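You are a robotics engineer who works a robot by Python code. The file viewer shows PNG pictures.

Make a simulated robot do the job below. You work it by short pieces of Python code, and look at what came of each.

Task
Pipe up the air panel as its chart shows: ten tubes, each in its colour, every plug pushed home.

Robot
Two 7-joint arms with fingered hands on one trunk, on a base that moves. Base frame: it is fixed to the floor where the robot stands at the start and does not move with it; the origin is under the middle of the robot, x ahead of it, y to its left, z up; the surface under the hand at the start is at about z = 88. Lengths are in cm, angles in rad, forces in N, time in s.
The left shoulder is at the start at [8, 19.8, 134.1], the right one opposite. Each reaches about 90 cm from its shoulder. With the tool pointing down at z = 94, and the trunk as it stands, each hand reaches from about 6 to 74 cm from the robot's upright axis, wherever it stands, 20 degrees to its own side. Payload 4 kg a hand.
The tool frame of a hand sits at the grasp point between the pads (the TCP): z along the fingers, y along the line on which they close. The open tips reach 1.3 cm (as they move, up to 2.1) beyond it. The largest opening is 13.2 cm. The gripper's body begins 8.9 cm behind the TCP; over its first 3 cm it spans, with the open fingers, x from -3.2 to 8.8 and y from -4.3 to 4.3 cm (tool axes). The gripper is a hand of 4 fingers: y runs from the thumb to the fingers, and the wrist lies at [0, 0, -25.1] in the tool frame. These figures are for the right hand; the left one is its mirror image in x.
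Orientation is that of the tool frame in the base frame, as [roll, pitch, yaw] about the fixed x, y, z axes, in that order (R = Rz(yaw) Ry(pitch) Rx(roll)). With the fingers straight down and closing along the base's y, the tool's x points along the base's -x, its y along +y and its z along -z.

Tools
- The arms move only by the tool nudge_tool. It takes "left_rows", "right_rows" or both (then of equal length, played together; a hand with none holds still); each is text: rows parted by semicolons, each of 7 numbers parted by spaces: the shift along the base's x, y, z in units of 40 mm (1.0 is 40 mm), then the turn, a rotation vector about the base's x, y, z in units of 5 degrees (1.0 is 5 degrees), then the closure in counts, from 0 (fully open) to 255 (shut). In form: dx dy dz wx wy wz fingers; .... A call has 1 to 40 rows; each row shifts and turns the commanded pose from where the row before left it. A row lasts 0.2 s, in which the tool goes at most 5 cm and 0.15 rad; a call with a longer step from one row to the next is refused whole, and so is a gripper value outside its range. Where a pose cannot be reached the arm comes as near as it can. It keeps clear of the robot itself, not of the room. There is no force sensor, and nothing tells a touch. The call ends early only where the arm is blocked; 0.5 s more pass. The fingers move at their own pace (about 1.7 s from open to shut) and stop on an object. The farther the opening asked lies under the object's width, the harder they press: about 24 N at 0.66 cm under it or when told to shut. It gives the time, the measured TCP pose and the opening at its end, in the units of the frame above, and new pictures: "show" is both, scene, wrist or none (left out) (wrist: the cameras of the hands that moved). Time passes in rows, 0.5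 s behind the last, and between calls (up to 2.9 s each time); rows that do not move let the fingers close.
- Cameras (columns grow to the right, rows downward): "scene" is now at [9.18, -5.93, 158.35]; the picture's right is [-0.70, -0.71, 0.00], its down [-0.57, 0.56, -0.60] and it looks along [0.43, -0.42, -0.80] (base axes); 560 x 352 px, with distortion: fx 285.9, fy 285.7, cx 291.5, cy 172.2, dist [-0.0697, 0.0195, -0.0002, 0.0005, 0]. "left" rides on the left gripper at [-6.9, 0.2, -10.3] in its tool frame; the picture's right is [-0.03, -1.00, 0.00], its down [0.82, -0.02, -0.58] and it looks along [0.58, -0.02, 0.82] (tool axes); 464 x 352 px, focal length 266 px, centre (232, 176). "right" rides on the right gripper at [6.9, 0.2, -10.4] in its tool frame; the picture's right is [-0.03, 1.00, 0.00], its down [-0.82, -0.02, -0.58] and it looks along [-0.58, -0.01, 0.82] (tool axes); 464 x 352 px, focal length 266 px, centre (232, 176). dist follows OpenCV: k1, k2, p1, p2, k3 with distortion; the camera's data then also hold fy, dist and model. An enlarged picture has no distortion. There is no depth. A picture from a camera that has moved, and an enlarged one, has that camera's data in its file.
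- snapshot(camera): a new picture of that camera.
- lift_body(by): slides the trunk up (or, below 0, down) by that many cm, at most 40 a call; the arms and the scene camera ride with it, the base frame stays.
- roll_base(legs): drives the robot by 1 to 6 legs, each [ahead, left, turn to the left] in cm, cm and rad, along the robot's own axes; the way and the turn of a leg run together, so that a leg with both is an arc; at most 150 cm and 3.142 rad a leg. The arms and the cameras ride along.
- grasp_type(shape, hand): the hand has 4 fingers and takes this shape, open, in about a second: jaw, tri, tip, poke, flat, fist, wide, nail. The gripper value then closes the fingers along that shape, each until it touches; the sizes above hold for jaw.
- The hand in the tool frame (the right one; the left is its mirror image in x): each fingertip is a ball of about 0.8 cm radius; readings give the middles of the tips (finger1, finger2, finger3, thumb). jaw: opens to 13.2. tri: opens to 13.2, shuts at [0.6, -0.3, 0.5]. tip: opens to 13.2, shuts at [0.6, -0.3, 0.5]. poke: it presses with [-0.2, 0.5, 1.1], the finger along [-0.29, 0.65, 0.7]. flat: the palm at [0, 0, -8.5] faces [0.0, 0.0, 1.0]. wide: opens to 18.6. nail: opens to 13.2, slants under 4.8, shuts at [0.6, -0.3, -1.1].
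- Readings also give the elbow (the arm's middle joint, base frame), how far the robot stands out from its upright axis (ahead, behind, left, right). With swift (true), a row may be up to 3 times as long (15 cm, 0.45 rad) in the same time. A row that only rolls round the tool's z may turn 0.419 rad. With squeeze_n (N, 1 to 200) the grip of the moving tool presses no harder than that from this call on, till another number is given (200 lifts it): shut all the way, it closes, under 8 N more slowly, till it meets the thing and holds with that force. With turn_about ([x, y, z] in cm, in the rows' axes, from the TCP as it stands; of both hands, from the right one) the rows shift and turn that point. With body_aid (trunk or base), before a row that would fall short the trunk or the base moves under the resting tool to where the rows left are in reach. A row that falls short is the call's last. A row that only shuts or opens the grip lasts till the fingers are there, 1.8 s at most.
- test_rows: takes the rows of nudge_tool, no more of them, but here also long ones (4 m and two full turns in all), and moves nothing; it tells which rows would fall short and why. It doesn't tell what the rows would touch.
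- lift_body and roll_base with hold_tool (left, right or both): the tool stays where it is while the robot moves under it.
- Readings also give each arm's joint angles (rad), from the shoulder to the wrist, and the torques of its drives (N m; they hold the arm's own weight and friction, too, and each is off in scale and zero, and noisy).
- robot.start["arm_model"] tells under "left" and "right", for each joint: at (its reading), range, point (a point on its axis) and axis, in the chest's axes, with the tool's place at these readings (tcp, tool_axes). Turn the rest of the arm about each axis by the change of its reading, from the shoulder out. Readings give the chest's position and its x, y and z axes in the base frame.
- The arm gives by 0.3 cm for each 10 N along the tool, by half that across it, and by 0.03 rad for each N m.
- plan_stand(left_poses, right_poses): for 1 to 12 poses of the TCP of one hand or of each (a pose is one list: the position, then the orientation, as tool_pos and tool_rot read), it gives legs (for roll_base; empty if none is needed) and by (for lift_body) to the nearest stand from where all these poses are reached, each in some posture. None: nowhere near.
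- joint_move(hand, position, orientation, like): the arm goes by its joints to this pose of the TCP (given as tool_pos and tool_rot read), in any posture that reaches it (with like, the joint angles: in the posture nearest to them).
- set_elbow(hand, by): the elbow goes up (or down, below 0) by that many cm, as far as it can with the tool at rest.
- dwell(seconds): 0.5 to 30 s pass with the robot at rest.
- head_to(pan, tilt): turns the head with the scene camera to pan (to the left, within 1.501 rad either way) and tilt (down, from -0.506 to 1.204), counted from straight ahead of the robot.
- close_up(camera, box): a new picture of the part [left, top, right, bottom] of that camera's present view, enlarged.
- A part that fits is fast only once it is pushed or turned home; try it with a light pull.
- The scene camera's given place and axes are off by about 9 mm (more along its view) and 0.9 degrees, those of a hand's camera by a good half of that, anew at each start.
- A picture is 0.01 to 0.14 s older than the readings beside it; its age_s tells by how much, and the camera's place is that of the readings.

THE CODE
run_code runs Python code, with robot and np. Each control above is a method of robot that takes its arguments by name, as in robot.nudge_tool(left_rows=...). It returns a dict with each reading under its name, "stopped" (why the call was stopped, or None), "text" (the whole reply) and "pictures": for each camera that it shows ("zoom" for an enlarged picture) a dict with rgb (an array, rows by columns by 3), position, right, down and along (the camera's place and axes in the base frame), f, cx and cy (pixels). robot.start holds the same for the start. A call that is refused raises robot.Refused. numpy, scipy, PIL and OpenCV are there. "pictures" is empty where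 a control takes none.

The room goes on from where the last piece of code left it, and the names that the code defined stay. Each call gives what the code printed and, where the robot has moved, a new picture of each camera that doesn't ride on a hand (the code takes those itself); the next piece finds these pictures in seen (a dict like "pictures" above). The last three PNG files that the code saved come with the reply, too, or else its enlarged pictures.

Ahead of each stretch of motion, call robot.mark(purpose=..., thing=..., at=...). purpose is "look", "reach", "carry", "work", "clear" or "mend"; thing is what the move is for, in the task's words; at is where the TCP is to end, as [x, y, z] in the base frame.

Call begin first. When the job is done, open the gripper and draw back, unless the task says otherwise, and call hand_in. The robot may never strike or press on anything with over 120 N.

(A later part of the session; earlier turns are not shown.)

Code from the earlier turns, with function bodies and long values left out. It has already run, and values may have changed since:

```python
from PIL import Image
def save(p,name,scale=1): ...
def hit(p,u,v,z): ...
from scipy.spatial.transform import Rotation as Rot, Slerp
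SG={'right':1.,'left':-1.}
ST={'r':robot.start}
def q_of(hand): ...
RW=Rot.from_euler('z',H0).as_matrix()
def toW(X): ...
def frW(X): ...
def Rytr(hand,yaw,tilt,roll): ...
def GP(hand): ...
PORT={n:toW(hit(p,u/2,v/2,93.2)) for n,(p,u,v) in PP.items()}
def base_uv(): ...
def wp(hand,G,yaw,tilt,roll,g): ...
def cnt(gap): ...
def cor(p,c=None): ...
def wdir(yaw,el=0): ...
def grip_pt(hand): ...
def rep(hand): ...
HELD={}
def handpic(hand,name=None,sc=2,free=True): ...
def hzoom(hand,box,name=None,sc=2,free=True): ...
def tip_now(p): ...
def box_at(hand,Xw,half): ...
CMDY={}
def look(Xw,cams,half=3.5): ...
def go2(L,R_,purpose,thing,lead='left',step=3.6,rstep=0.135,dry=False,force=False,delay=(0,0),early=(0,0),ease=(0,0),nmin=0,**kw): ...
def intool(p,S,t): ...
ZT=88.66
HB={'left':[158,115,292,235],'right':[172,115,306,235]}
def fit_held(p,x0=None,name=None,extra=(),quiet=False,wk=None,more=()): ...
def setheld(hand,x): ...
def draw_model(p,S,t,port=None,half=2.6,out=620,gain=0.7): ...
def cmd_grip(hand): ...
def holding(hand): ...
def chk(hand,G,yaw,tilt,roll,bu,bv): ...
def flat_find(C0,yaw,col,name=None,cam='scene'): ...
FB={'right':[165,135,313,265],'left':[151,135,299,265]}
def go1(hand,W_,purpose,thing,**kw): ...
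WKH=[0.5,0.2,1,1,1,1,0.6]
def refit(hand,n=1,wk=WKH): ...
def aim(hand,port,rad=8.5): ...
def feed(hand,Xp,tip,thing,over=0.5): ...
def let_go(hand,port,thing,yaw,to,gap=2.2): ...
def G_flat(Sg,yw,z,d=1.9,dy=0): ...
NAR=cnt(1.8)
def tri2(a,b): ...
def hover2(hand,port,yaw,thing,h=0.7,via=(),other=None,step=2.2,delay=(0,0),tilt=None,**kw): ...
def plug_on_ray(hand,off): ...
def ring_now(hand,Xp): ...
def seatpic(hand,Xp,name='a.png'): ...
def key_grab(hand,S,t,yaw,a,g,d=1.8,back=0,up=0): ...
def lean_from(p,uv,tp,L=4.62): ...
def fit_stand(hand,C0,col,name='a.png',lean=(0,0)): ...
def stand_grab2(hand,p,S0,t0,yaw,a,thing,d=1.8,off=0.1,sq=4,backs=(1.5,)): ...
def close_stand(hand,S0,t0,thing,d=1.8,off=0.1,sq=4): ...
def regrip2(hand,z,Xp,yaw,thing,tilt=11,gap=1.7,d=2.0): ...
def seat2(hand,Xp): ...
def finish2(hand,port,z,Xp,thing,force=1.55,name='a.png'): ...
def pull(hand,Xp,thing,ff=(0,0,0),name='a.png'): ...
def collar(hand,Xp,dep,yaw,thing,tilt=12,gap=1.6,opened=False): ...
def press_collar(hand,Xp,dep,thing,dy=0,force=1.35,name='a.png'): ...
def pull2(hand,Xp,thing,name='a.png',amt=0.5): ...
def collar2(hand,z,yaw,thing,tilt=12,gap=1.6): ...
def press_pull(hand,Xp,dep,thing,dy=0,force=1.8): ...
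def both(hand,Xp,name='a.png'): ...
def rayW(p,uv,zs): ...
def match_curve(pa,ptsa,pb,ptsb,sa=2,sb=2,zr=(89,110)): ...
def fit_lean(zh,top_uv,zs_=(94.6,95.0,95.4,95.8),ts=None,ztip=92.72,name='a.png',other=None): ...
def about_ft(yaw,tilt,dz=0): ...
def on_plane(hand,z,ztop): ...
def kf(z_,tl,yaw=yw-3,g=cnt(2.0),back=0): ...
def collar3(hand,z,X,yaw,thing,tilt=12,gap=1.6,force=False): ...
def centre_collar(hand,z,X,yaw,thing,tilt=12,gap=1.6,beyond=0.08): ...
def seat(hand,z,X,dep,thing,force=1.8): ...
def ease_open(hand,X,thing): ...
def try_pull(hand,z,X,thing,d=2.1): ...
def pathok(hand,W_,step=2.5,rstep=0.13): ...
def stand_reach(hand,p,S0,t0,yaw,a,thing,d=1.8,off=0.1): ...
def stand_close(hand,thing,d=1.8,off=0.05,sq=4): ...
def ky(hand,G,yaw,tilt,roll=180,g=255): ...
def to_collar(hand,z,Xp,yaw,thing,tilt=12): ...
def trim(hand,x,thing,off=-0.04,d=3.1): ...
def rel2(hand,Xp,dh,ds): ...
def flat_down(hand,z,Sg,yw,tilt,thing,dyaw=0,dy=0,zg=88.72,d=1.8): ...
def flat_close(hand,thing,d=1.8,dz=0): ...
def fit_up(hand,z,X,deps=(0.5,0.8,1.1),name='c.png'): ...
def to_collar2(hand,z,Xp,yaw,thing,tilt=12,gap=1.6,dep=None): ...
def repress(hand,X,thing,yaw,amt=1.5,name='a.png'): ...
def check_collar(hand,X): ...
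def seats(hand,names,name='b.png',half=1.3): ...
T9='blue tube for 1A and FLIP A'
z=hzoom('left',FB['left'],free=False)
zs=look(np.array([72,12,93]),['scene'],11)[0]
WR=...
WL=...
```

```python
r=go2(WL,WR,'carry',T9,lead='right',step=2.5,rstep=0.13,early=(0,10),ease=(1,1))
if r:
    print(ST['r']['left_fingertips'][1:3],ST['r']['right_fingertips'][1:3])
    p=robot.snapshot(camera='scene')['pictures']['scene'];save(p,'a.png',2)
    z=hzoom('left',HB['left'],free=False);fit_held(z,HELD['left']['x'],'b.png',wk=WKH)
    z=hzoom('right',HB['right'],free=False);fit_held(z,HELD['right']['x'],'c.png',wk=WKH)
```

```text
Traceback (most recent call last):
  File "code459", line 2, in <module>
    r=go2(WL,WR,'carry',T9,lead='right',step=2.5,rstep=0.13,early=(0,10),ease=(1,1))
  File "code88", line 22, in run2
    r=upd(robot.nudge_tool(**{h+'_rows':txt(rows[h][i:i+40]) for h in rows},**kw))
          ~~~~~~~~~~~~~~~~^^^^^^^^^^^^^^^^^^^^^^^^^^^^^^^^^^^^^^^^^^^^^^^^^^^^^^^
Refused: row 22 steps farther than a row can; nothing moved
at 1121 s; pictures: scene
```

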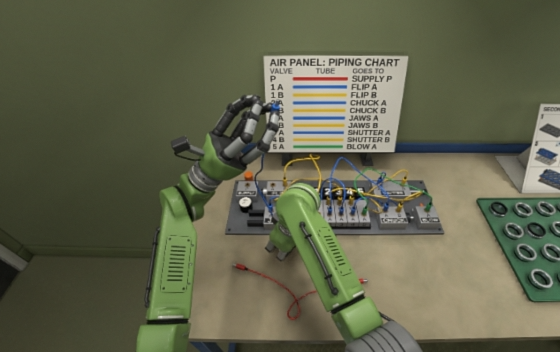

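```python
print(cmd_grip('left'),cmd_grip('right'),CMDY)
go2(WL,WR,'carry',T9,lead='right',step=2.5,rstep=0.12,early=(0,10),dry=True)
```

```text
[ 56.8  15.5 135. ] [56.86 16.42 91.13] {'right': [np.float64(44.45048981651013), np.float64(13.34689403475853), np.float64(185.70256013593792)], 'left': [-70, 134, 5]}
rows 31 hand gap [ 8.  8.  9. 11. 12. 11. 11. 11. 12. 12. 12. 12.] min 8.0 tcp dist [44. 37. 32. 29. 28. 26. 25. 24. 23. 23. 23. 23.]
left False D,out,ex,ey,ez,bend
 [[ 41.   9.  16.  20. 108.  64.]
 [ 38.   8.  15.  22. 108.  81.]
 [ 33.   6.  13.  22. 107.  86.]
 [ 29.   4.  12.  21. 107.  89.]
 [ 31.   9.  17.  19. 108. 107.]
 [ 33.  11.  18.  18. 108. 111.]]
right False D,out,ex,ey,ez,bend
 [[ 47.  13.  20.  14. 110.  90.]
 [ 43.  13.  21.  16. 110. 102.]
 [ 43.  16.  23.  16. 111. 106.]
 [ 46.  18.  25.  14. 113. 106.]
 [ 46.  18.  25.  14. 113. 106.]
 [ 46.  18.  25.  14. 113. 106.]]
at 1121 s; pictures: none, as the robot has not moved
```

```python
r=go2(WL,WR,'carry',T9,lead='right',step=2.5,rstep=0.12,early=(0,10))
if r:
    print(ST['r']['left_fingertips'][1:3],ST['r']['right_fingertips'][1:3])
    p=robot.snapshot(camera='scene')['pictures']['scene'];save(p,'a.png',2)
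    z=hzoom('left',HB['left'],free=False);fit_held(z,HELD['left']['x'],'b.png',wk=WKH)
    z=hzoom('right',HB['right'],free=False);fit_held(z,HELD['right']['x'],'c.png',wk=WKH)
```

```text
left t 1128.7 grip [ 56.05  25.46 106.91] ytr [-14.9  22.9 180.1] gap 0.21 meas-cmd [ 0.05 -0.04 -0.09] tq [0.52, 8.09, 10.31, 5.06, 0.16, 0.26, -0.01]
right t 1128.7 grip [ 63.56   3.44 102.98] ytr [-20.5  14.8 180.6] gap 0.22 meas-cmd [ 0.06 -0.07 -0.02] tq [-0.63, 13.55, 12.98, 6.19, -0.13, 0.06, 0.02]
[[1.77, 1.09, 0.49], [1.81, -1.14, 0.47]] [[-1.77, 1.15, 0.51], [-1.77, -1.18, 0.5]]
left held: d 1.11 off 0.70 y 0.00 a 36.5 b -1.3 q 0.50
right held: d 1.63 off -0.42 y -0.01 a 15.1 b -2.5 q 0.81
at 1129 s; pictures: scene, a.png, b.png, c.png
```

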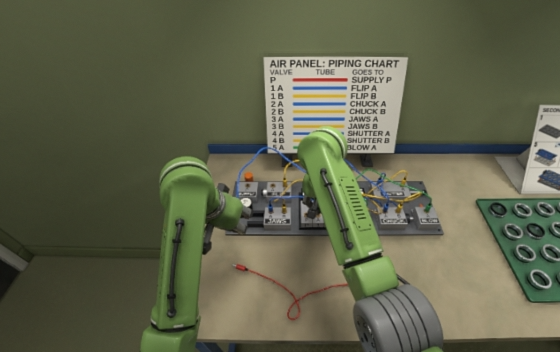

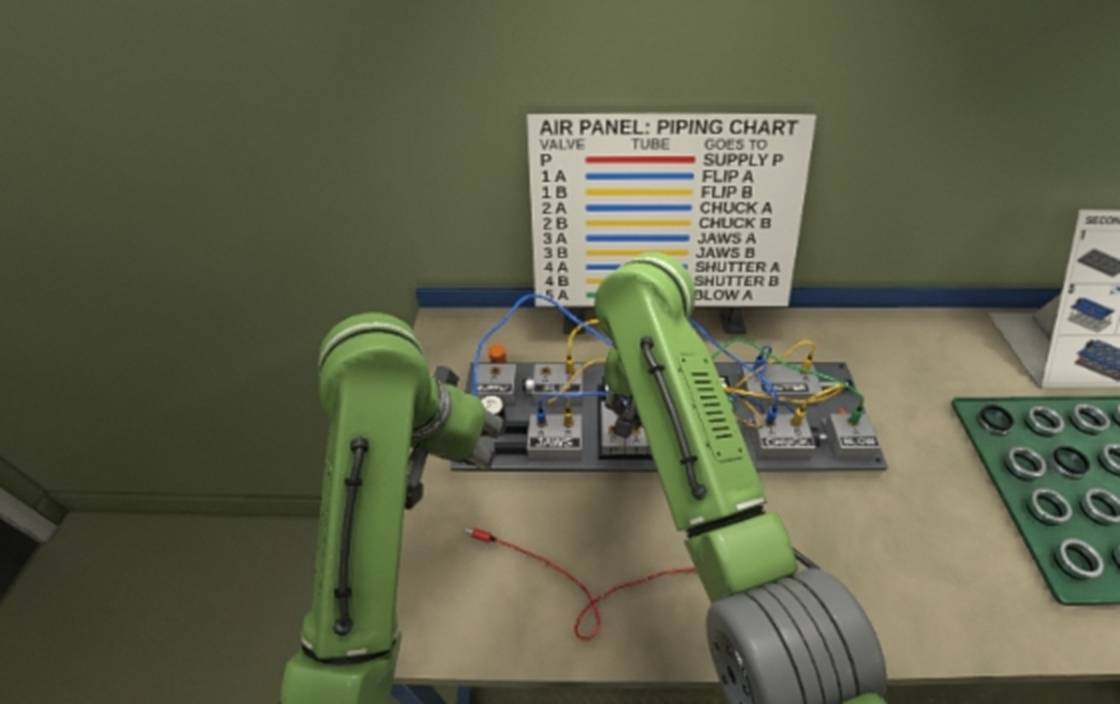

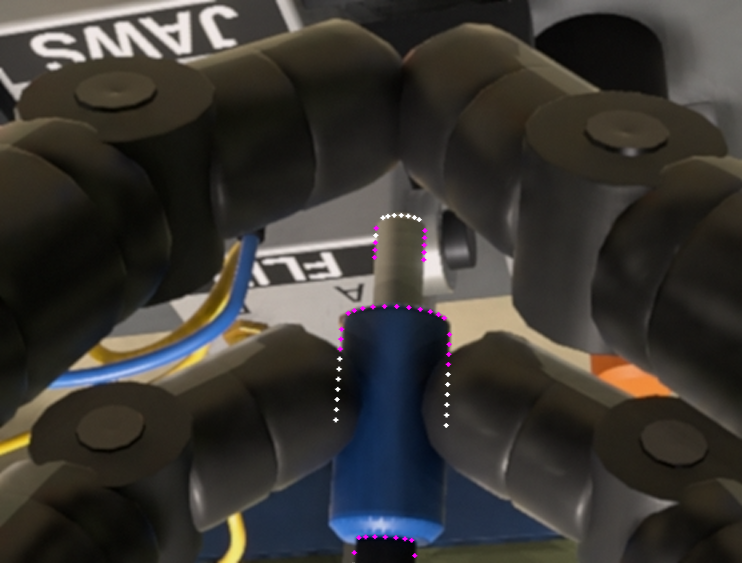

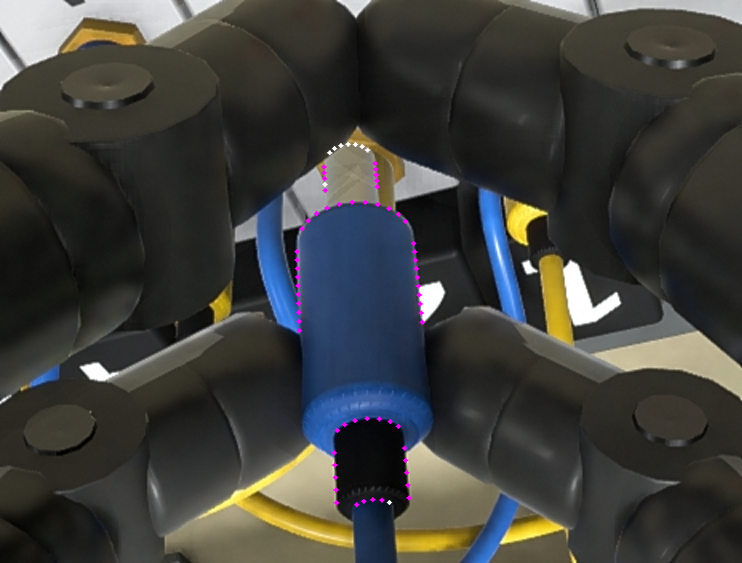

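```python
z=refit('right')
r=hover2('right','1A',-27,T9,h=0.6)
if r:
    Xp,tip,t,ok=aim('right','1A');both('right',Xp,'a.png');handpic('right','b.png',2,free=False)
```

```text
right held: d 1.62 off -0.43 y -0.01 a 15.1 b -2.5 q 0.80
right t 1130.6 grip [66.2   4.44 96.54] ytr [-17.8  15.3 171.2] gap 0.22 meas-cmd [ 0.11  0.04 -0.1 ] tq [0.33, 14.95, 13.32, 6.65, -0.26, 0.19, -0.08]
right held: d 1.79 off -0.24 y -0.01 a 16.0 b -2.5 q 0.83
[('P', array([-0.  ,  0.06]))]
tip-port [ 0.16 -0.1   0.4 ] axis [-0.01  0.   -1.  ] ports seen
at 1131 s; pictures: scene, a.png, b.png
```

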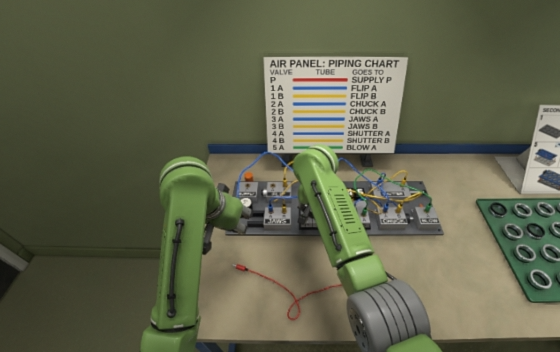

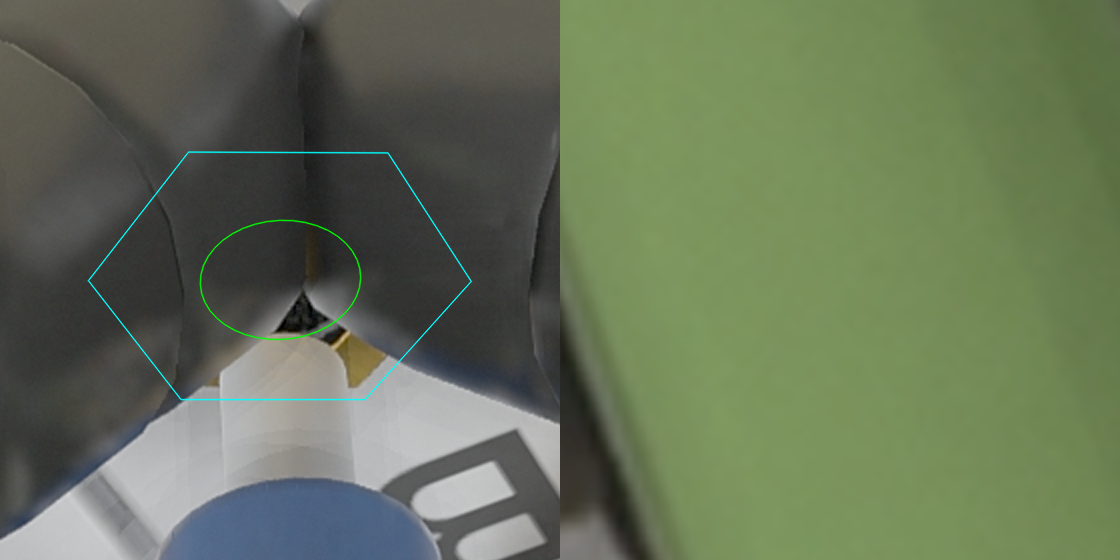

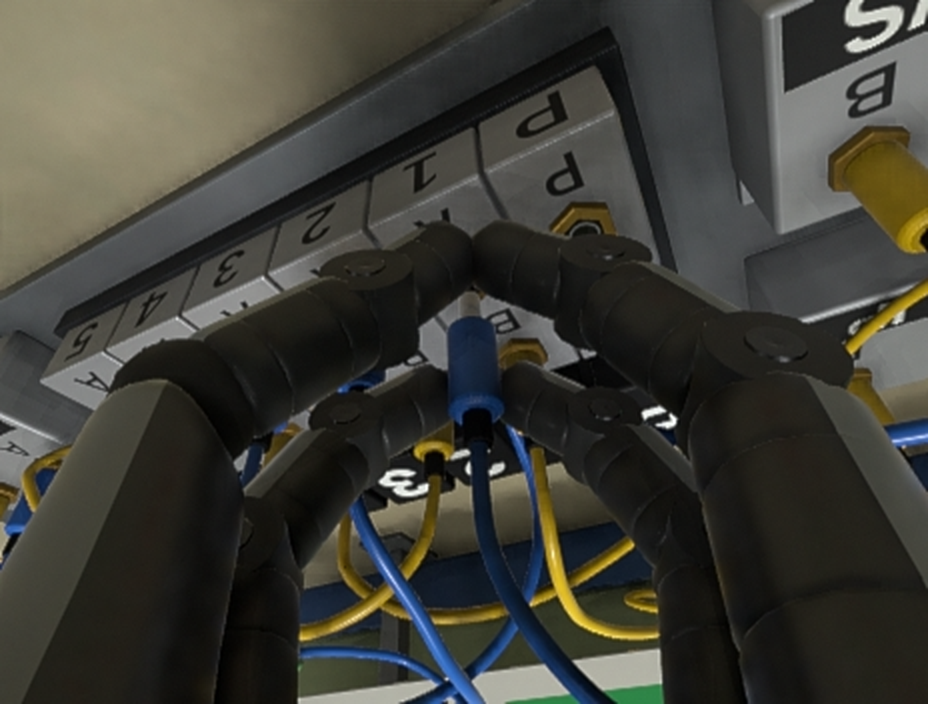

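```python
Xp=Xp+np.array([-0.02,0,0])
z=feed('right',Xp,tip,T9,over=0.8);both('right',Xp,'a.png')
```

```text
right held: d 1.59 off -0.38 y 0.01 a 14.2 b -2.6 q 0.80
t 1132.2 F [ 1.  -0.3  3.4] tip-port [-0.03  0.07 -0.43] axis [ 0.02 -0.01 -1.  ]
at 1133 s; pictures: scene, a.png
```

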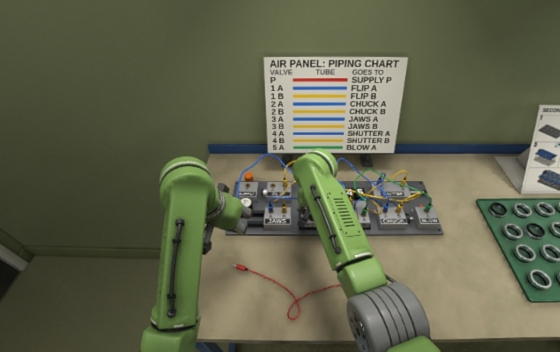

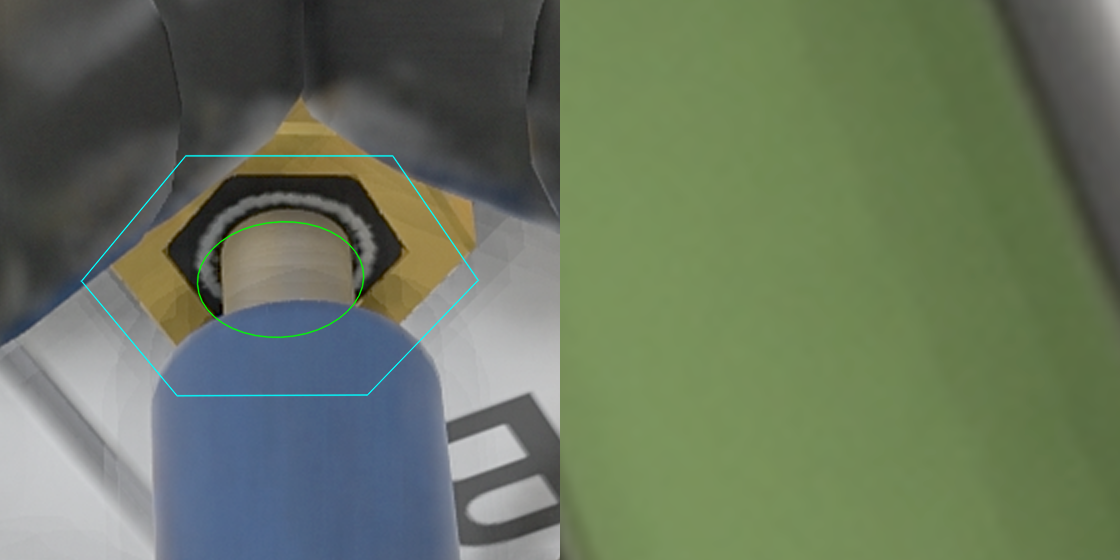

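```python
z_,X3,dep=to_collar2('right',z,Xp,-27,T9,tilt=13)
print(X3,dep,HELD['right']['x'],HELD['right']['q'])
```

```text
ring [-0.1  0.1  0. ] 1.3
in tool: d 1.55 off -0.43 y 0.00 a 13.8 b -2.5
depth 0.39 axis [ 0.02 -0.01 -1.  ] shift [ 0.04 -0.01] q 0.80
in tool: d 1.52 off -0.46 y 0.00 a 13.8 b -2.5
anchored by -0.05, depth 0.36
right t 1135.9 grip [65.69  4.83 97.12] ytr [-26.   13.4 178.9] gap 1.54 meas-cmd [ 0.17  0.11 -0.06] tq [-0.24, 15.27, 13.13, 6.22, -0.07, -0.08, 0.03]
ring [ 0.2  -0.04  0.  ] 1.4
in tool: d 3.76 off 0.07 y 0.27 a 12.3 b -3.7
depth 1.01 axis [-0.01 -0.06 -1.  ] shift [0.01 0.05] q 0.52
right held: d 3.26 off -0.03 y 0.27 a 10.5 b -3.6 q 0.80
in tool: d 3.25 off -0.04 y 0.27 a 10.5 b -3.6
anchored by -0.01, depth 0.49
[ 0.02 -0.08 -1.  ]
[65.77  4.7  93.13] 0.48731303100038004 [ 3.25 -0.04  0.27  0.35 -0.12] 0.8031403981688754
at 1138 s; pictures: scene, c.png
```

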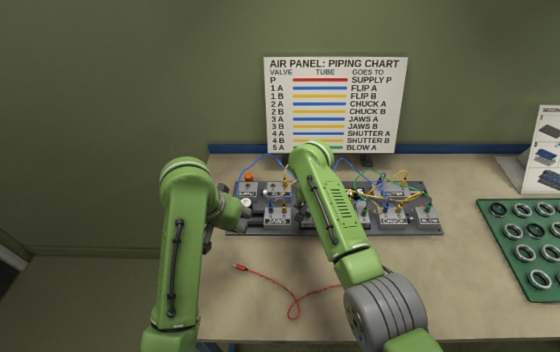

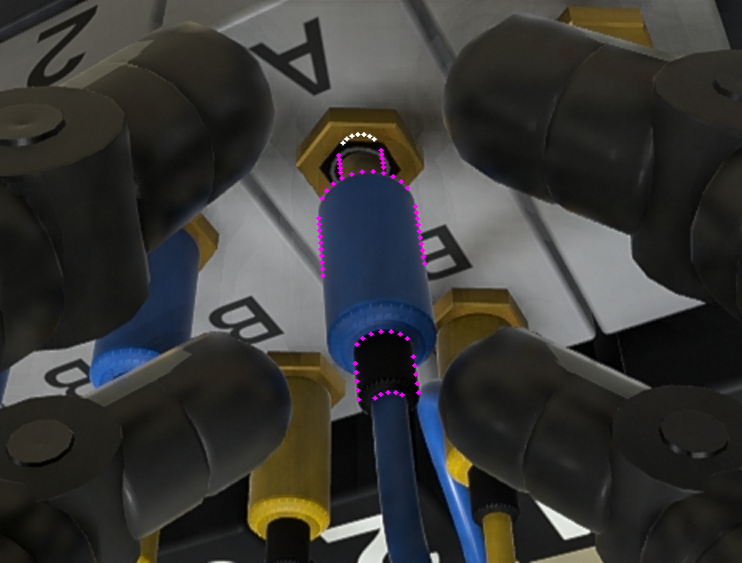

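```python
FFU=0.2
x=HELD['right']['x'].copy();x[2]=0.15
trim('right',x,T9,off=0.02,d=3.12)
ok=press_pull('right',X3,dep,T9,dy=0);print(ok)
seatpic('right',X3,'a.png')
```

```text
pressed: grip [65.66  4.8  96.19] lag [ 0.17 -0.13  1.73] F [ 1.5 -3.9 26.3] tips [[-1.84, 0.89, 0.45], [-1.71, -1.07, 0.46]]
drop 0.82 (wanted 0.79)
pull: grip [65.71  4.61 96.32] rise 0.14 lag [ 0.02 -0.33 -0.3 ] F [ 2.1 -1.2 -6.7]
True
-0.673573649997848 204.1315753724225
at 1147 s; pictures: scene, b.png, a.png
```

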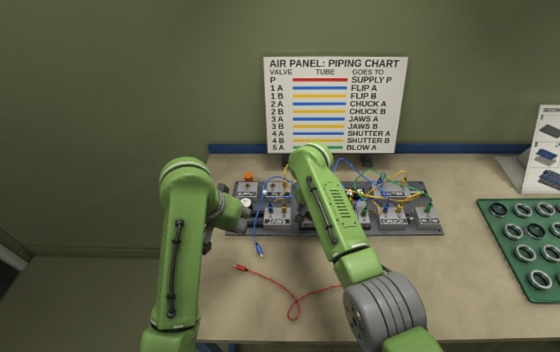

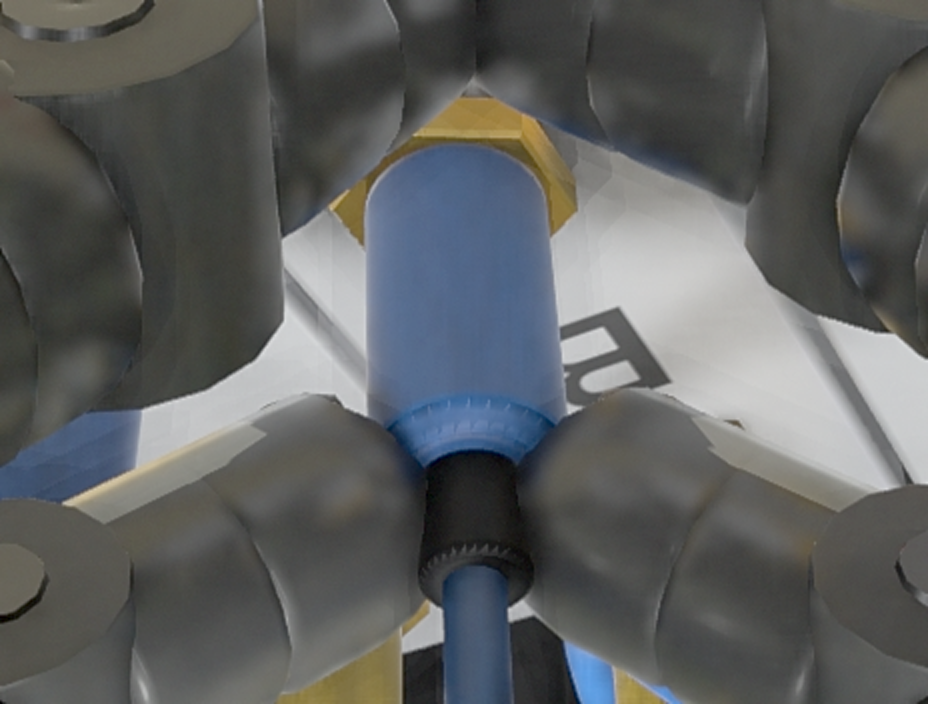

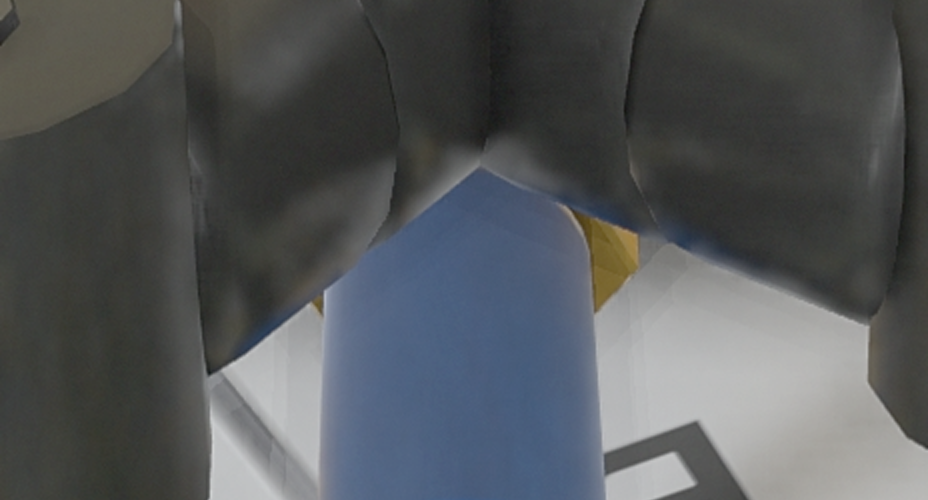

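```python
print(ST['r']['left_fingertips'],holding('left'))
zs=look(np.array([64,18,92]),['scene'],16)[0];save(zs,'a.png',2)
handpic('left','b.png',2,free=False)
```

```text
[[-1.81, 0.66, 0.51], [1.77, 1.09, 0.49], [1.81, -1.14, 0.47], [-1.71, -0.78, 0.56]] True
at 1148 s; pictures: a.png, b.png
```

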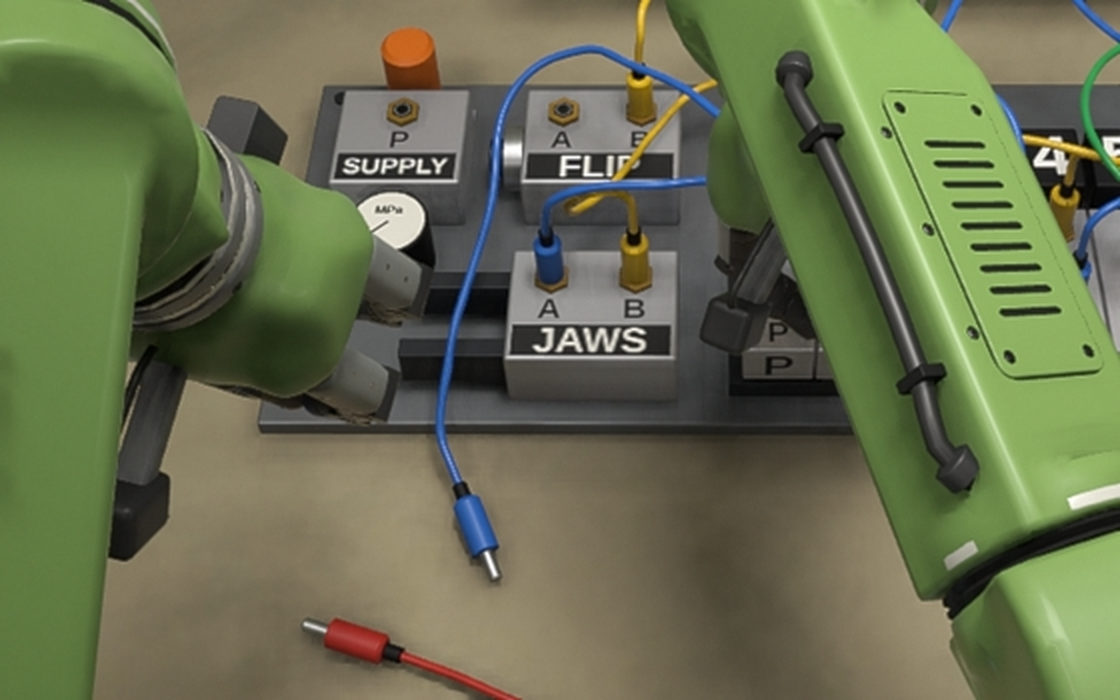

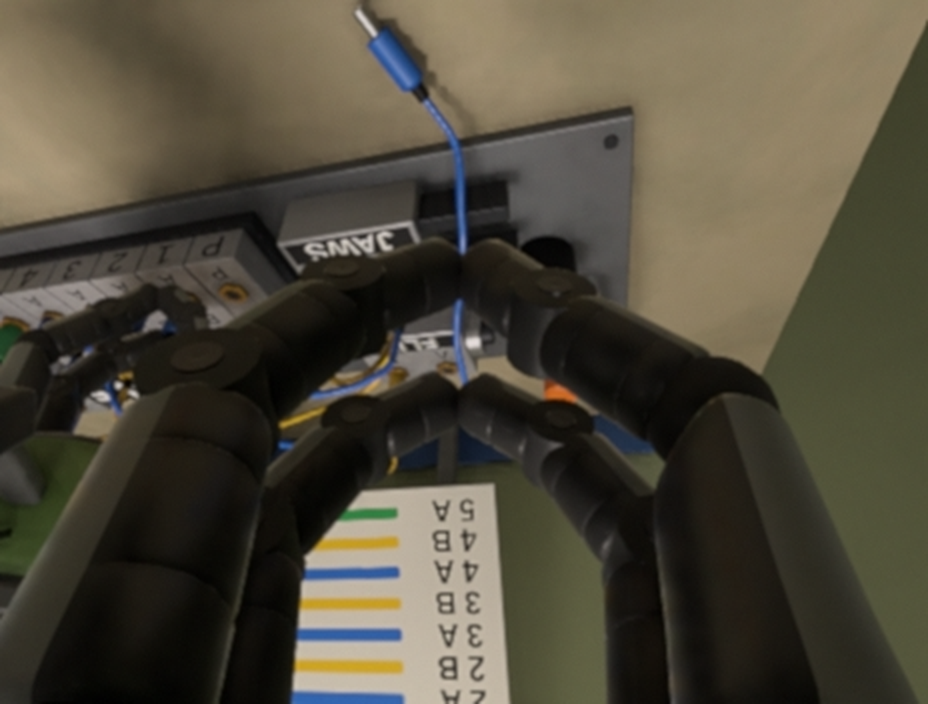

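```python
WRr=let_go('right','1A',T9,-27,np.array([55,-10,104.]),gap=1.9);seatpic('right',X3,'a.png')
Cb=toW(hit(cor(zs),477/2,523/2,ZT));print(Cb)
Sg,yw=flat_find(Cb,-160,'b','b.png');print(Sg,yw)
for tl in (15,20,25,30):
    print(tl,chk('left',G_flat(Sg,yw,88.8,1.8),yw+180,-tl,180,*base_uv()[:2]),chk('left',G_flat(Sg,yw,88.8,1.8),yw,tl,0,*base_uv()[:2]))
for y_ in (-110,-100,-90): print(y_,chk('left',G_flat(Sg,yw,88.8,1.8),y_,68,0,*base_uv()[:2]))
print(q_of('left').round(2))
```

```text
-0.6698031901779732 202.8643516701322
[56.72 21.78 88.66]
plug [56.67 21.87 88.66] yaw -156.4 res 0.010
[55.48 21.35 88.66] -156.42047459296447
15 (False, array([ 55.,  19.,  27.,  17., 114., 102.])) (False, array([ 55.,  19.,  27.,  17., 114., 102.]))
20 (False, array([ 57.,  21.,  29.,  17., 116., 103.])) (False, array([ 57.,  21.,  29.,  17., 116., 103.]))
25 (False, array([ 59.,  23.,  31.,  17., 118., 101.])) (False, array([ 59.,  23.,  31.,  17., 118., 101.]))
30 (False, array([ 61.,  26.,  33.,  17., 120., 101.])) (False, array([ 61.,  26.,  33.,  17., 120., 101.]))
-110 (True, array([ 65.,  28.,  35.,  26., 117., 101.]))
-100 (False, array([ 62.,  23.,  30.,  25., 114.,  99.]))
-90 (False, array([ 59.,  19.,  26.,  25., 114.,  93.]))
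[-0.13 -0.48  1.31  1.45  0.97 -2.41 -0.76]
at 1150 s; pictures: scene, a.png, b.png
```

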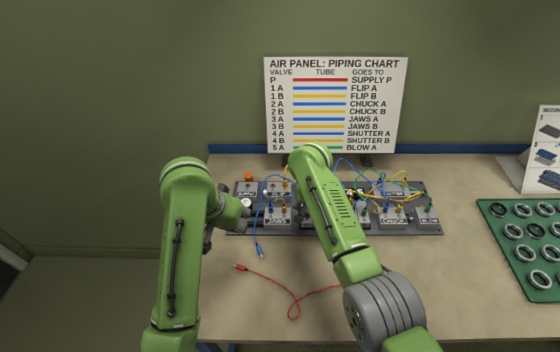

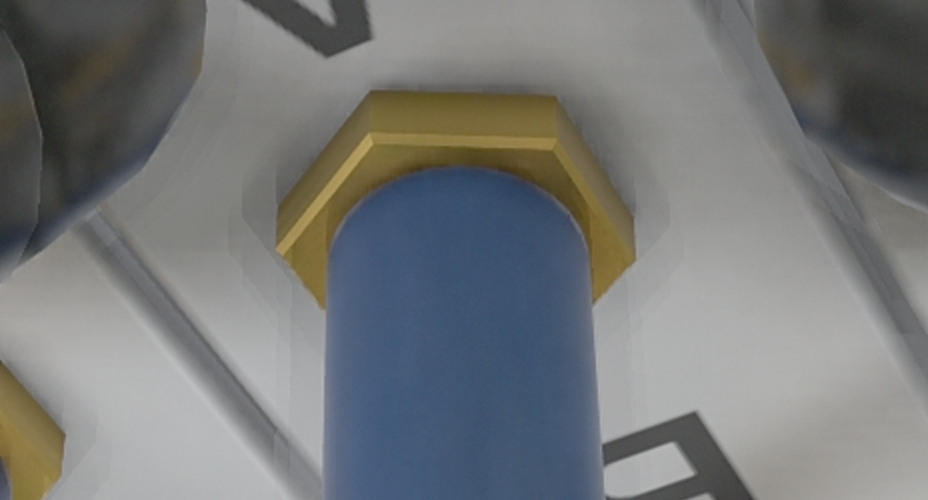

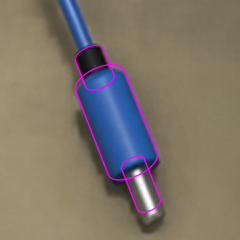

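```python
g=cmd_grip('right')
WR=[wp('right',g-1.4*wdir(-27)+[0,0,1.2],-27,13,180,cnt(1.9)),wp('right',g-5*wdir(-27)+[0,0,4.5],-25,15,180,cnt(1.9)),wp('right',[55,-10,104],0,18,180,cnt(1.9))]
WL=[wp('left',G_flat(Sg,yw,97,1.8),10,-5,180,NAR),wp('left',G_flat(Sg,yw,91,1.8),yw+180,-25,180,NAR)]
print(pathok('left',WL),pathok('right',WR),NAR)
r=go2(WL,WR,'mend',T9,lead='left',step=2.0,rstep=0.11)
if r:
    CMDY['left']=[yw,25,0]
    z=hzoom('left',box_at('left',Sg-wdir(yw),3.8));fit_held(z,intool(z,Sg,wdir(yw)),'a.png');S,t=on_plane('left',z,ZT-0.28);print(S,t,np.degrees(np.arctan2(t[1],t[0])),q_of('left').round(2))
```

```text
(False, 11, 'Dmax 58 outmin 10.9 bend 114') (False, 13, 'Dmax 51 outmin 9.5 bend 111') 220
left t 1153.3 grip [57.06 22.03 91.03] ytr [-156.5   25.2   -0.1] gap 1.87 meas-cmd [-0.06 -0.04  0.04] tq [0.2, 15.99, 11.62, 5.23, 0.47, 0.01, 0.02]
right t 1153.3 grip [ 54.92 -10.05 104.25] ytr [  1.7  18.  178.3] gap 1.94 meas-cmd [-0.08 -0.05  0.25] tq [-0.51, 8.07, 12.2, 5.91, -0.04, 0.17, 0.09]
in tool: d 1.81 off 2.36 y -0.00 a 64.9 b -0.1
left held: d 2.39 off 2.06 y -0.18 a 52.9 b 1.1 q 0.70
in tool: d 2.35 off 1.65 y -0.18 a 52.9 b 1.1
[55.3  21.41 88.92] [-0.89 -0.41 -0.21] -155.23226921986927 [-0.12  0.36  0.97  0.22  1.2  -2.47 -0.03]
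at 1153 s; pictures: scene, a.png
```

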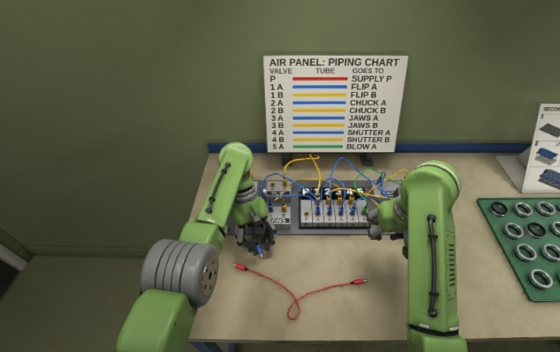

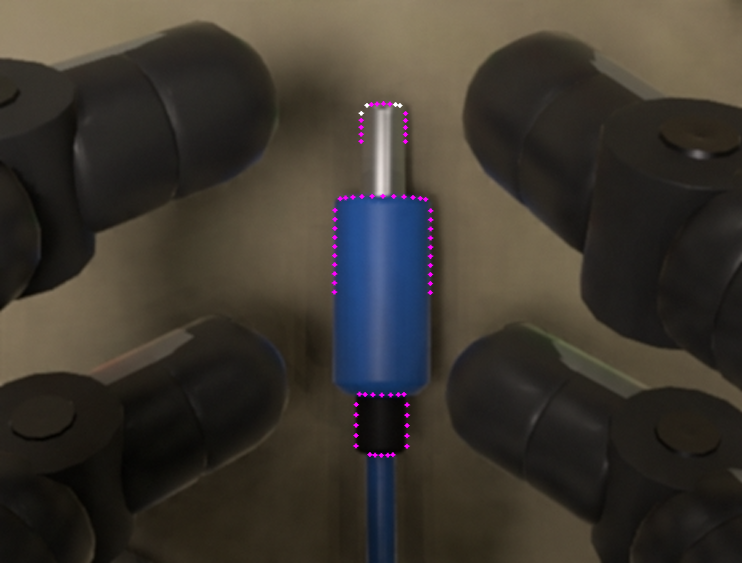

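```python
zs=look(Sg-wdir(yw),['scene'],3)[0]
Image.fromarray(np.hstack([draw_model(zs,S,t,half=3,out=560),draw_model(zs,Sg,wdir(yw),half=3,out=560)])).save('a.png')
Image.fromarray(np.hstack([draw_model(z,S,t,half=3,out=560),draw_model(z,Sg,wdir(yw),half=3,out=560)])).save('b.png')
```

```text
at 1153 s; pictures: a.png, b.png
```

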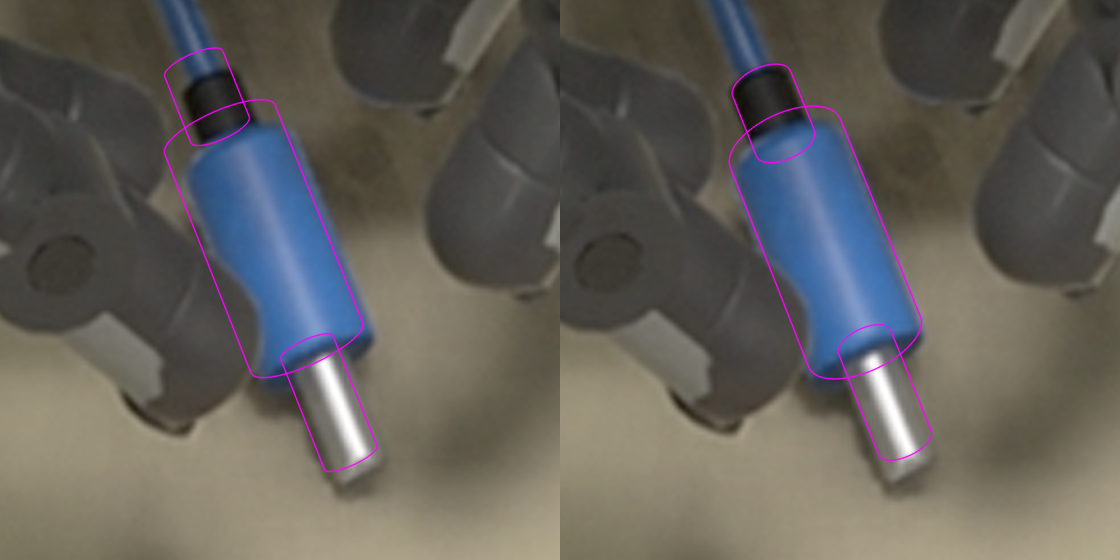

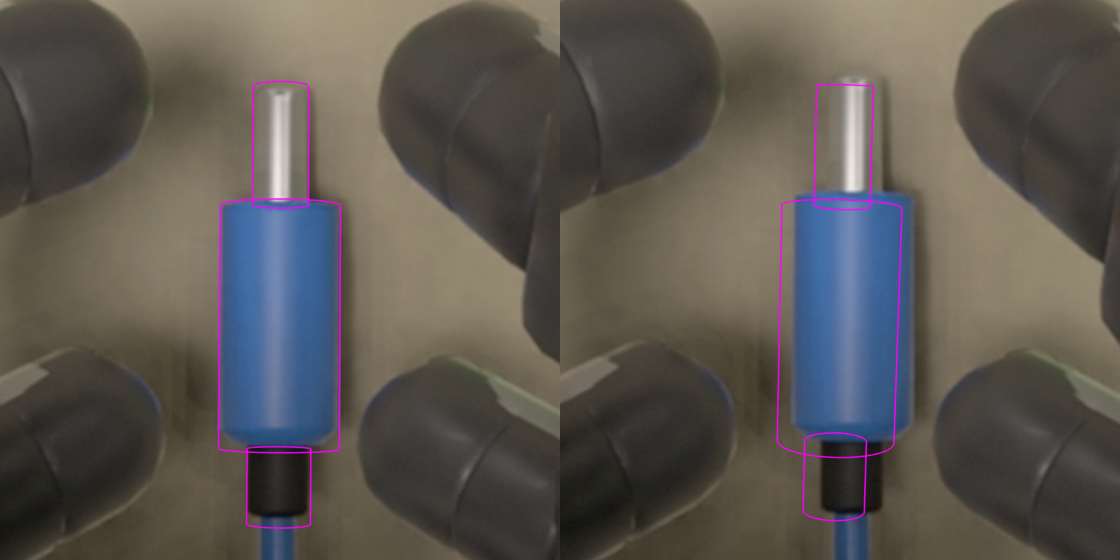

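```python
o=toW(cor(z)['position']);Sg2=o+(S-o)*(ZT-o[2])/(S[2]-o[2]);print(Sg2,Sg)
Sg=Sg2;yw=-155.8
z=flat_down('left',z,Sg,yw,25,T9,zg=88.72,d=1.85)
```

```text
[55.32 21.42 88.66] [55.48 21.35 88.66]
left t 1154.4 grip [57.06 22.08 88.87] ytr [-155.8   24.9    0.1] gap 1.88 meas-cmd [ 0.05 -0.1   0.15] tq [0.66, 13.19, 8.75, 3.66, 0.07, -0.12, 0.01]
in tool: d 1.87 off 0.32 y -0.10 a 65.1 b 0.0
left held: d 1.91 off 0.06 y -0.13 a 53.2 b 0.6 q 0.69
F [ 0.7 -0.5  6.3] [[1.86, 1.67, 0.48], [1.78, -1.73, 0.52]]
in tool: d 1.88 off -0.33 y -0.12 a 53.2 b 0.6
at 1154 s; pictures: scene, a.png
```

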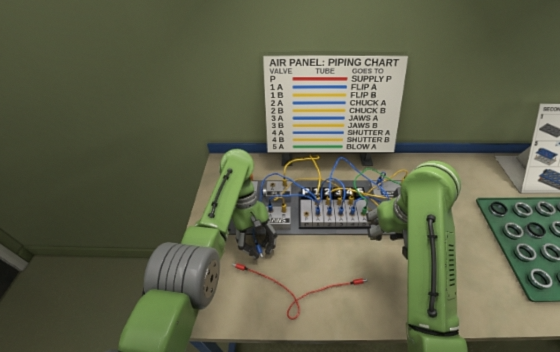

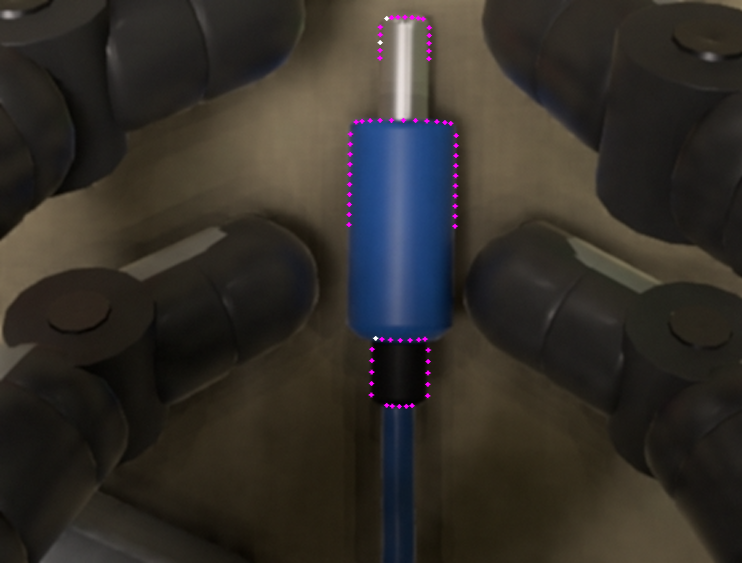

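```python
setheld('left',[1.9,0.2,-0.13,65/30,0])
print(flat_close('left',T9,d=1.85,dz=0));rep('left')
```

```text
left held: d 1.92 off -0.07 y 0.02 a 55.6 b -0.2 q 0.58
[[1.81, 1.27, 0.55], [1.83, -1.22, 0.4]]
in tool: d 1.92 off -0.23 y 0.02 a 55.6 b -0.2
True
left t 1156.1 grip [57.08 22.21 88.96] ytr [-155.7   24.9    0.2] gap 0.17 meas-cmd [ 0.16 -0.06  0.24] tq [0.65, 13.76, 9.06, 3.28, 0.22, -0.09, 0.01]
at 1156 s; pictures: scene, a.png
```

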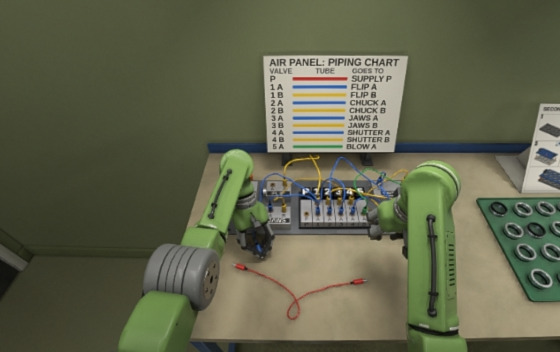

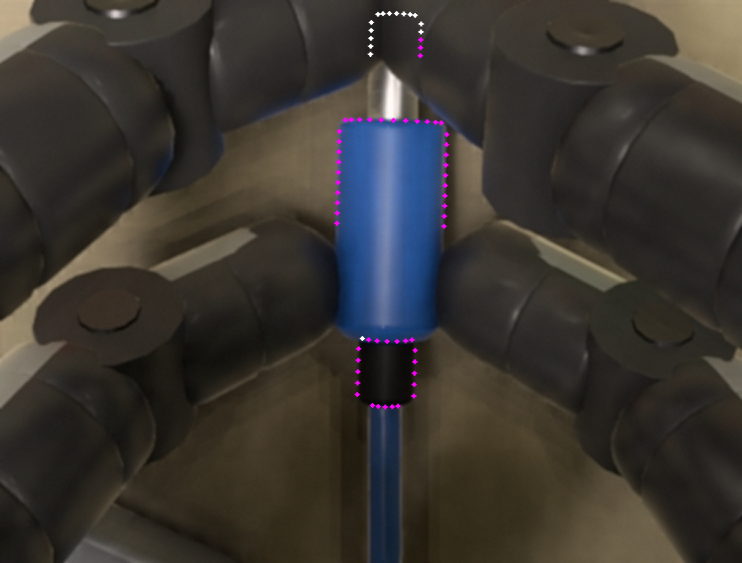

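```python
W1=[wp('left',[57.0,22.2,88.95],-150,28,0,255),wp('left',[56.7,22.4,88.95],-122,46,0,255),wp('left',[56.5,22.8,88.88],-98,71,0,255)]
print(pathok('left',W1))
r=go1('left',W1,'mend',T9,rstep=0.11)
if r:
    print(ST['r']['left_fingertips'][1:3])
    z=hzoom('left',FB['left'],free=False);fit_held(z,[1.9,0.1,0,28/30,0],'a.png',wk=[1,1,0.6,1,1,1,1]);print(tip_now(z))
    zs=look(grip_pt('left'),['scene'],7)[0];save(zs,'b.png',2)
```

```text
(False, 13, 'Dmax 62 outmin 22.4 bend 102')
left t 1159.3 grip [56.47 22.8  88.83] ytr [-98.   70.9   0.2] gap 0.16 meas-cmd [-0.04 -0.   -0.05] tq [0.33, 15.56, 10.01, 4.33, 1.06, 0.13, -0.04]
[[1.81, 1.27, 0.55], [1.83, -1.22, 0.4]]
left held: d 1.97 off 0.20 y 0.02 a 35.6 b -3.1 q 0.69
(array([55.91, 19.75, 89.61]), array([-0.19, -0.94,  0.28]))
at 1159 s; pictures: scene, a.png, b.png
```

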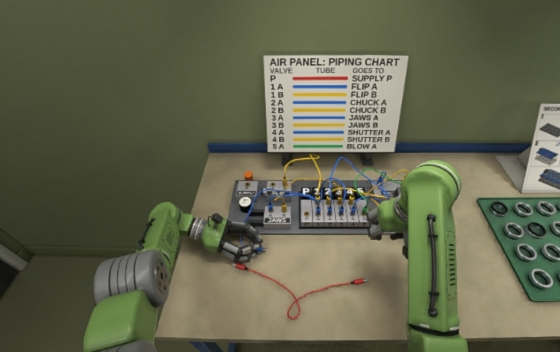

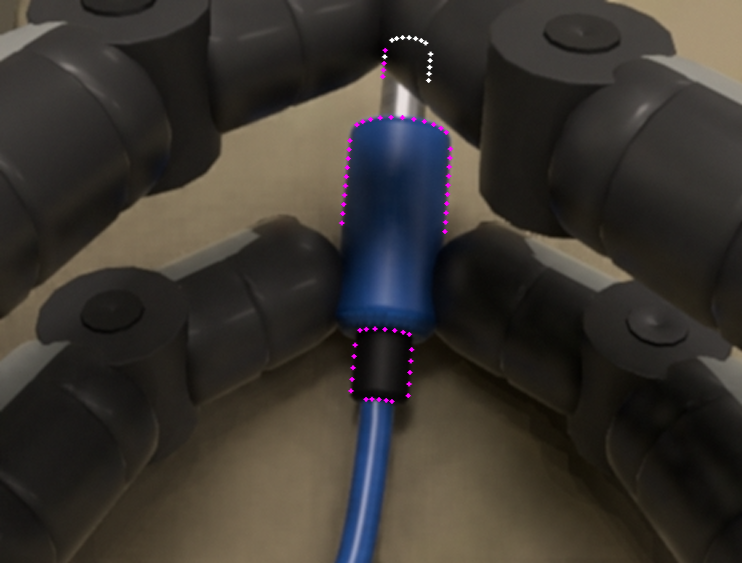

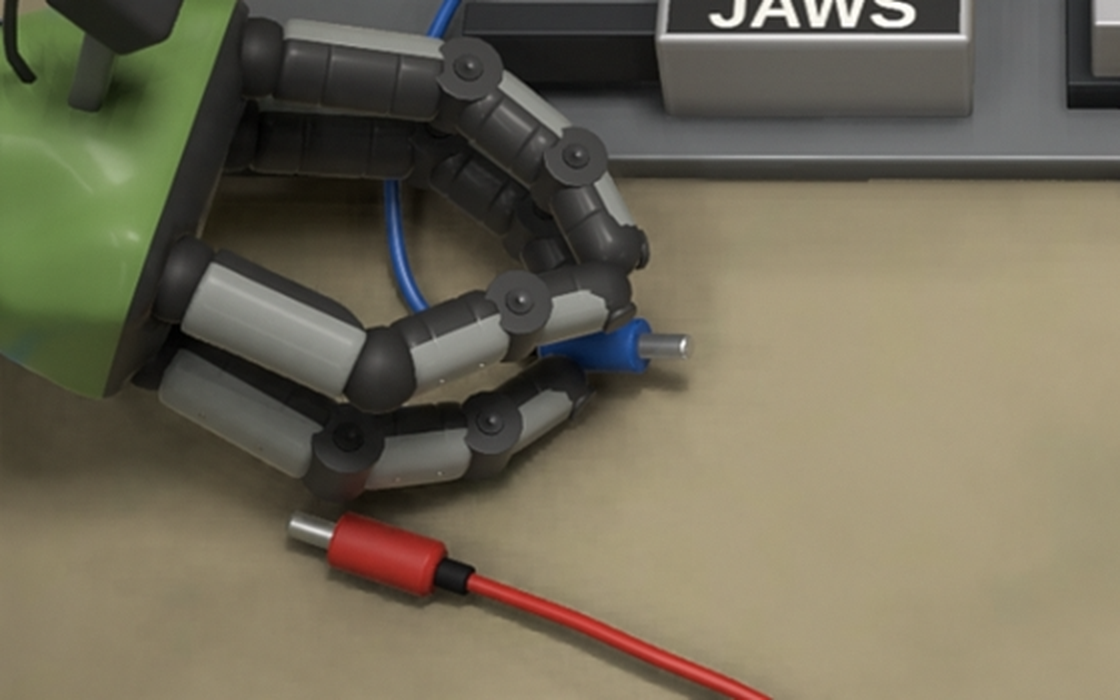

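```python
W1=[wp('left',[56.5,22.8,88.8],-98,77,0,255),wp('left',[56.5,22.8,88.8],-98,77,0,255),wp('left',[56.8,23,93],-102,70,0,255),wp('left',[59,23,102],-120,48,0,255),wp('left',[65,22,110],-165,10,0,255),wp('left',[73,20,109],-215,-25,0,255)]
print(pathok('left',W1))
for w in W1[2:]: print(chk('left',cmd_grip('left')*0+ (toW(frW(w[:3])+Rytr('left',*w[3:6])@GP('left'))),*w[3:6],*base_uv()[:2]))
```

```text
(True, 25, 'Dmax 63 outmin 22.6 bend 121')
(False, array([ 60.,  23.,  30.,  26., 116., 105.]))
(False, array([ 58.,  25.,  33.,  22., 120., 116.]))
(True, array([ 56.,  27.,  35.,  15., 125., 120.]))
(False, array([ 51.,  23.,  31.,  17., 118.,  94.]))
at 1159 s; pictures: none, as the robot has not moved
```

```python
W0=[wp('left',[56.5,22.8,88.8],-98,77,0,255),wp('left',[56.8,23,92.5],-100,71,0,255)]
Rm=lambda y,t,r:Rytr('left',y,t,r)
R0=Rm(-100,71,0);R1=Rm(-35,25,180);sl=Rot.from_matrix(R1@R0.T).as_rotvec();print(np.degrees(np.linalg.norm(sl)))
K1=[(np.array([56.5,22.8,88.8]),Rm(-98,77,0),255),(np.array([56.8,23,92.5]),R0,255)]+[(np.array(G,float),Rot.from_rotvec(sl*f).as_matrix()@R0,255) for G,f in (([59,23,102],0.3),([65,22,110],0.65),([73,20,109],1))]
go1('left',K1,'carry',T9,step=2.4,rstep=0.12,dry=True)
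```

```text
137.85811532159258
rows 25 hand gap [31. 29. 27. 27. 27. 27. 28. 28. 28. 28.] min 26.6 tcp dist [36. 34. 33. 33. 34. 34. 35. 36. 36. 36.]
left True D,out,ex,ey,ez,bend
 [[ 62.  23.  29.  26. 113. 102.]
 [ 57.  22.  29.  24. 116. 112.]
 [ 54.  24.  32.  22. 119. 119.]
 [ 52.  25.  32.  19. 120. 113.]
 [ 51.  23.  31.  17. 118.  94.]
 [ 51.  23.  31.  17. 118.  94.]]
at 1159 s; pictures: none, as the robot has not moved
```

```python
W1=W0+[wp('left',[59,23,102],-88,58,35,255),wp('left',[65,22,110],-65,38,105,255),wp('left',[73,20,109],-35,25,180,255)]
print(pathok('left',W1),[(RW.T@Rm(*w[3:6])[:,0]*SG['left']).round(2) for w in W1],[(RW.T@k[1][:,0]*SG['left']).round(2) for k in K1])
```

```text
(False, 25, 'Dmax 63 outmin 15.9 bend 107') [array([-0.03, -0.22,  0.97]), array([-0.06, -0.32,  0.95]), array([-0.56, -0.45,  0.69]), array([-0.96, -0.22, -0.16]), array([-0.74,  0.52, -0.42])] [array([-0.03, -0.22,  0.97]), array([-0.06, -0.32,  0.95]), array([-0.66, -0.34,  0.67]), array([-1.  ,  0.  ,  0.08]), array([-0.74,  0.52, -0.42])]
at 1159 s; pictures: none, as the robot has not moved
```

```python
r=go1('left',W1,'carry',T9,step=2.4,rstep=0.12)
if r:
    print(ST['r']['left_fingertips'][1:3])
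    z=hzoom('left',[HB['left'][0]-4,112,HB['left'][2]+4,250],free=False);fit_held(z,[1.95,0.2,0,28/30,0],'a.png',wk=WKH)
    zs=look(np.array([72,14,98]),['scene'],14)[0];save(zs,'b.png',2);handpic('left','c.png',2,free=False)
```

```text
left t 1165.3 grip [ 73.13  19.87 109.01] ytr [-34.7  24.8 180.4] gap 0.16 meas-cmd [ 0.13 -0.12  0.02] tq [0.49, 16.08, 11.82, 5.03, 0.3, 0.4, 0.04]
[[1.81, 1.27, 0.55], [1.83, -1.22, 0.4]]
left held: d 1.94 off 0.27 y 0.04 a 46.0 b -1.5 q 0.69
at 1165 s; pictures: scene, a.png, b.png, c.png
```

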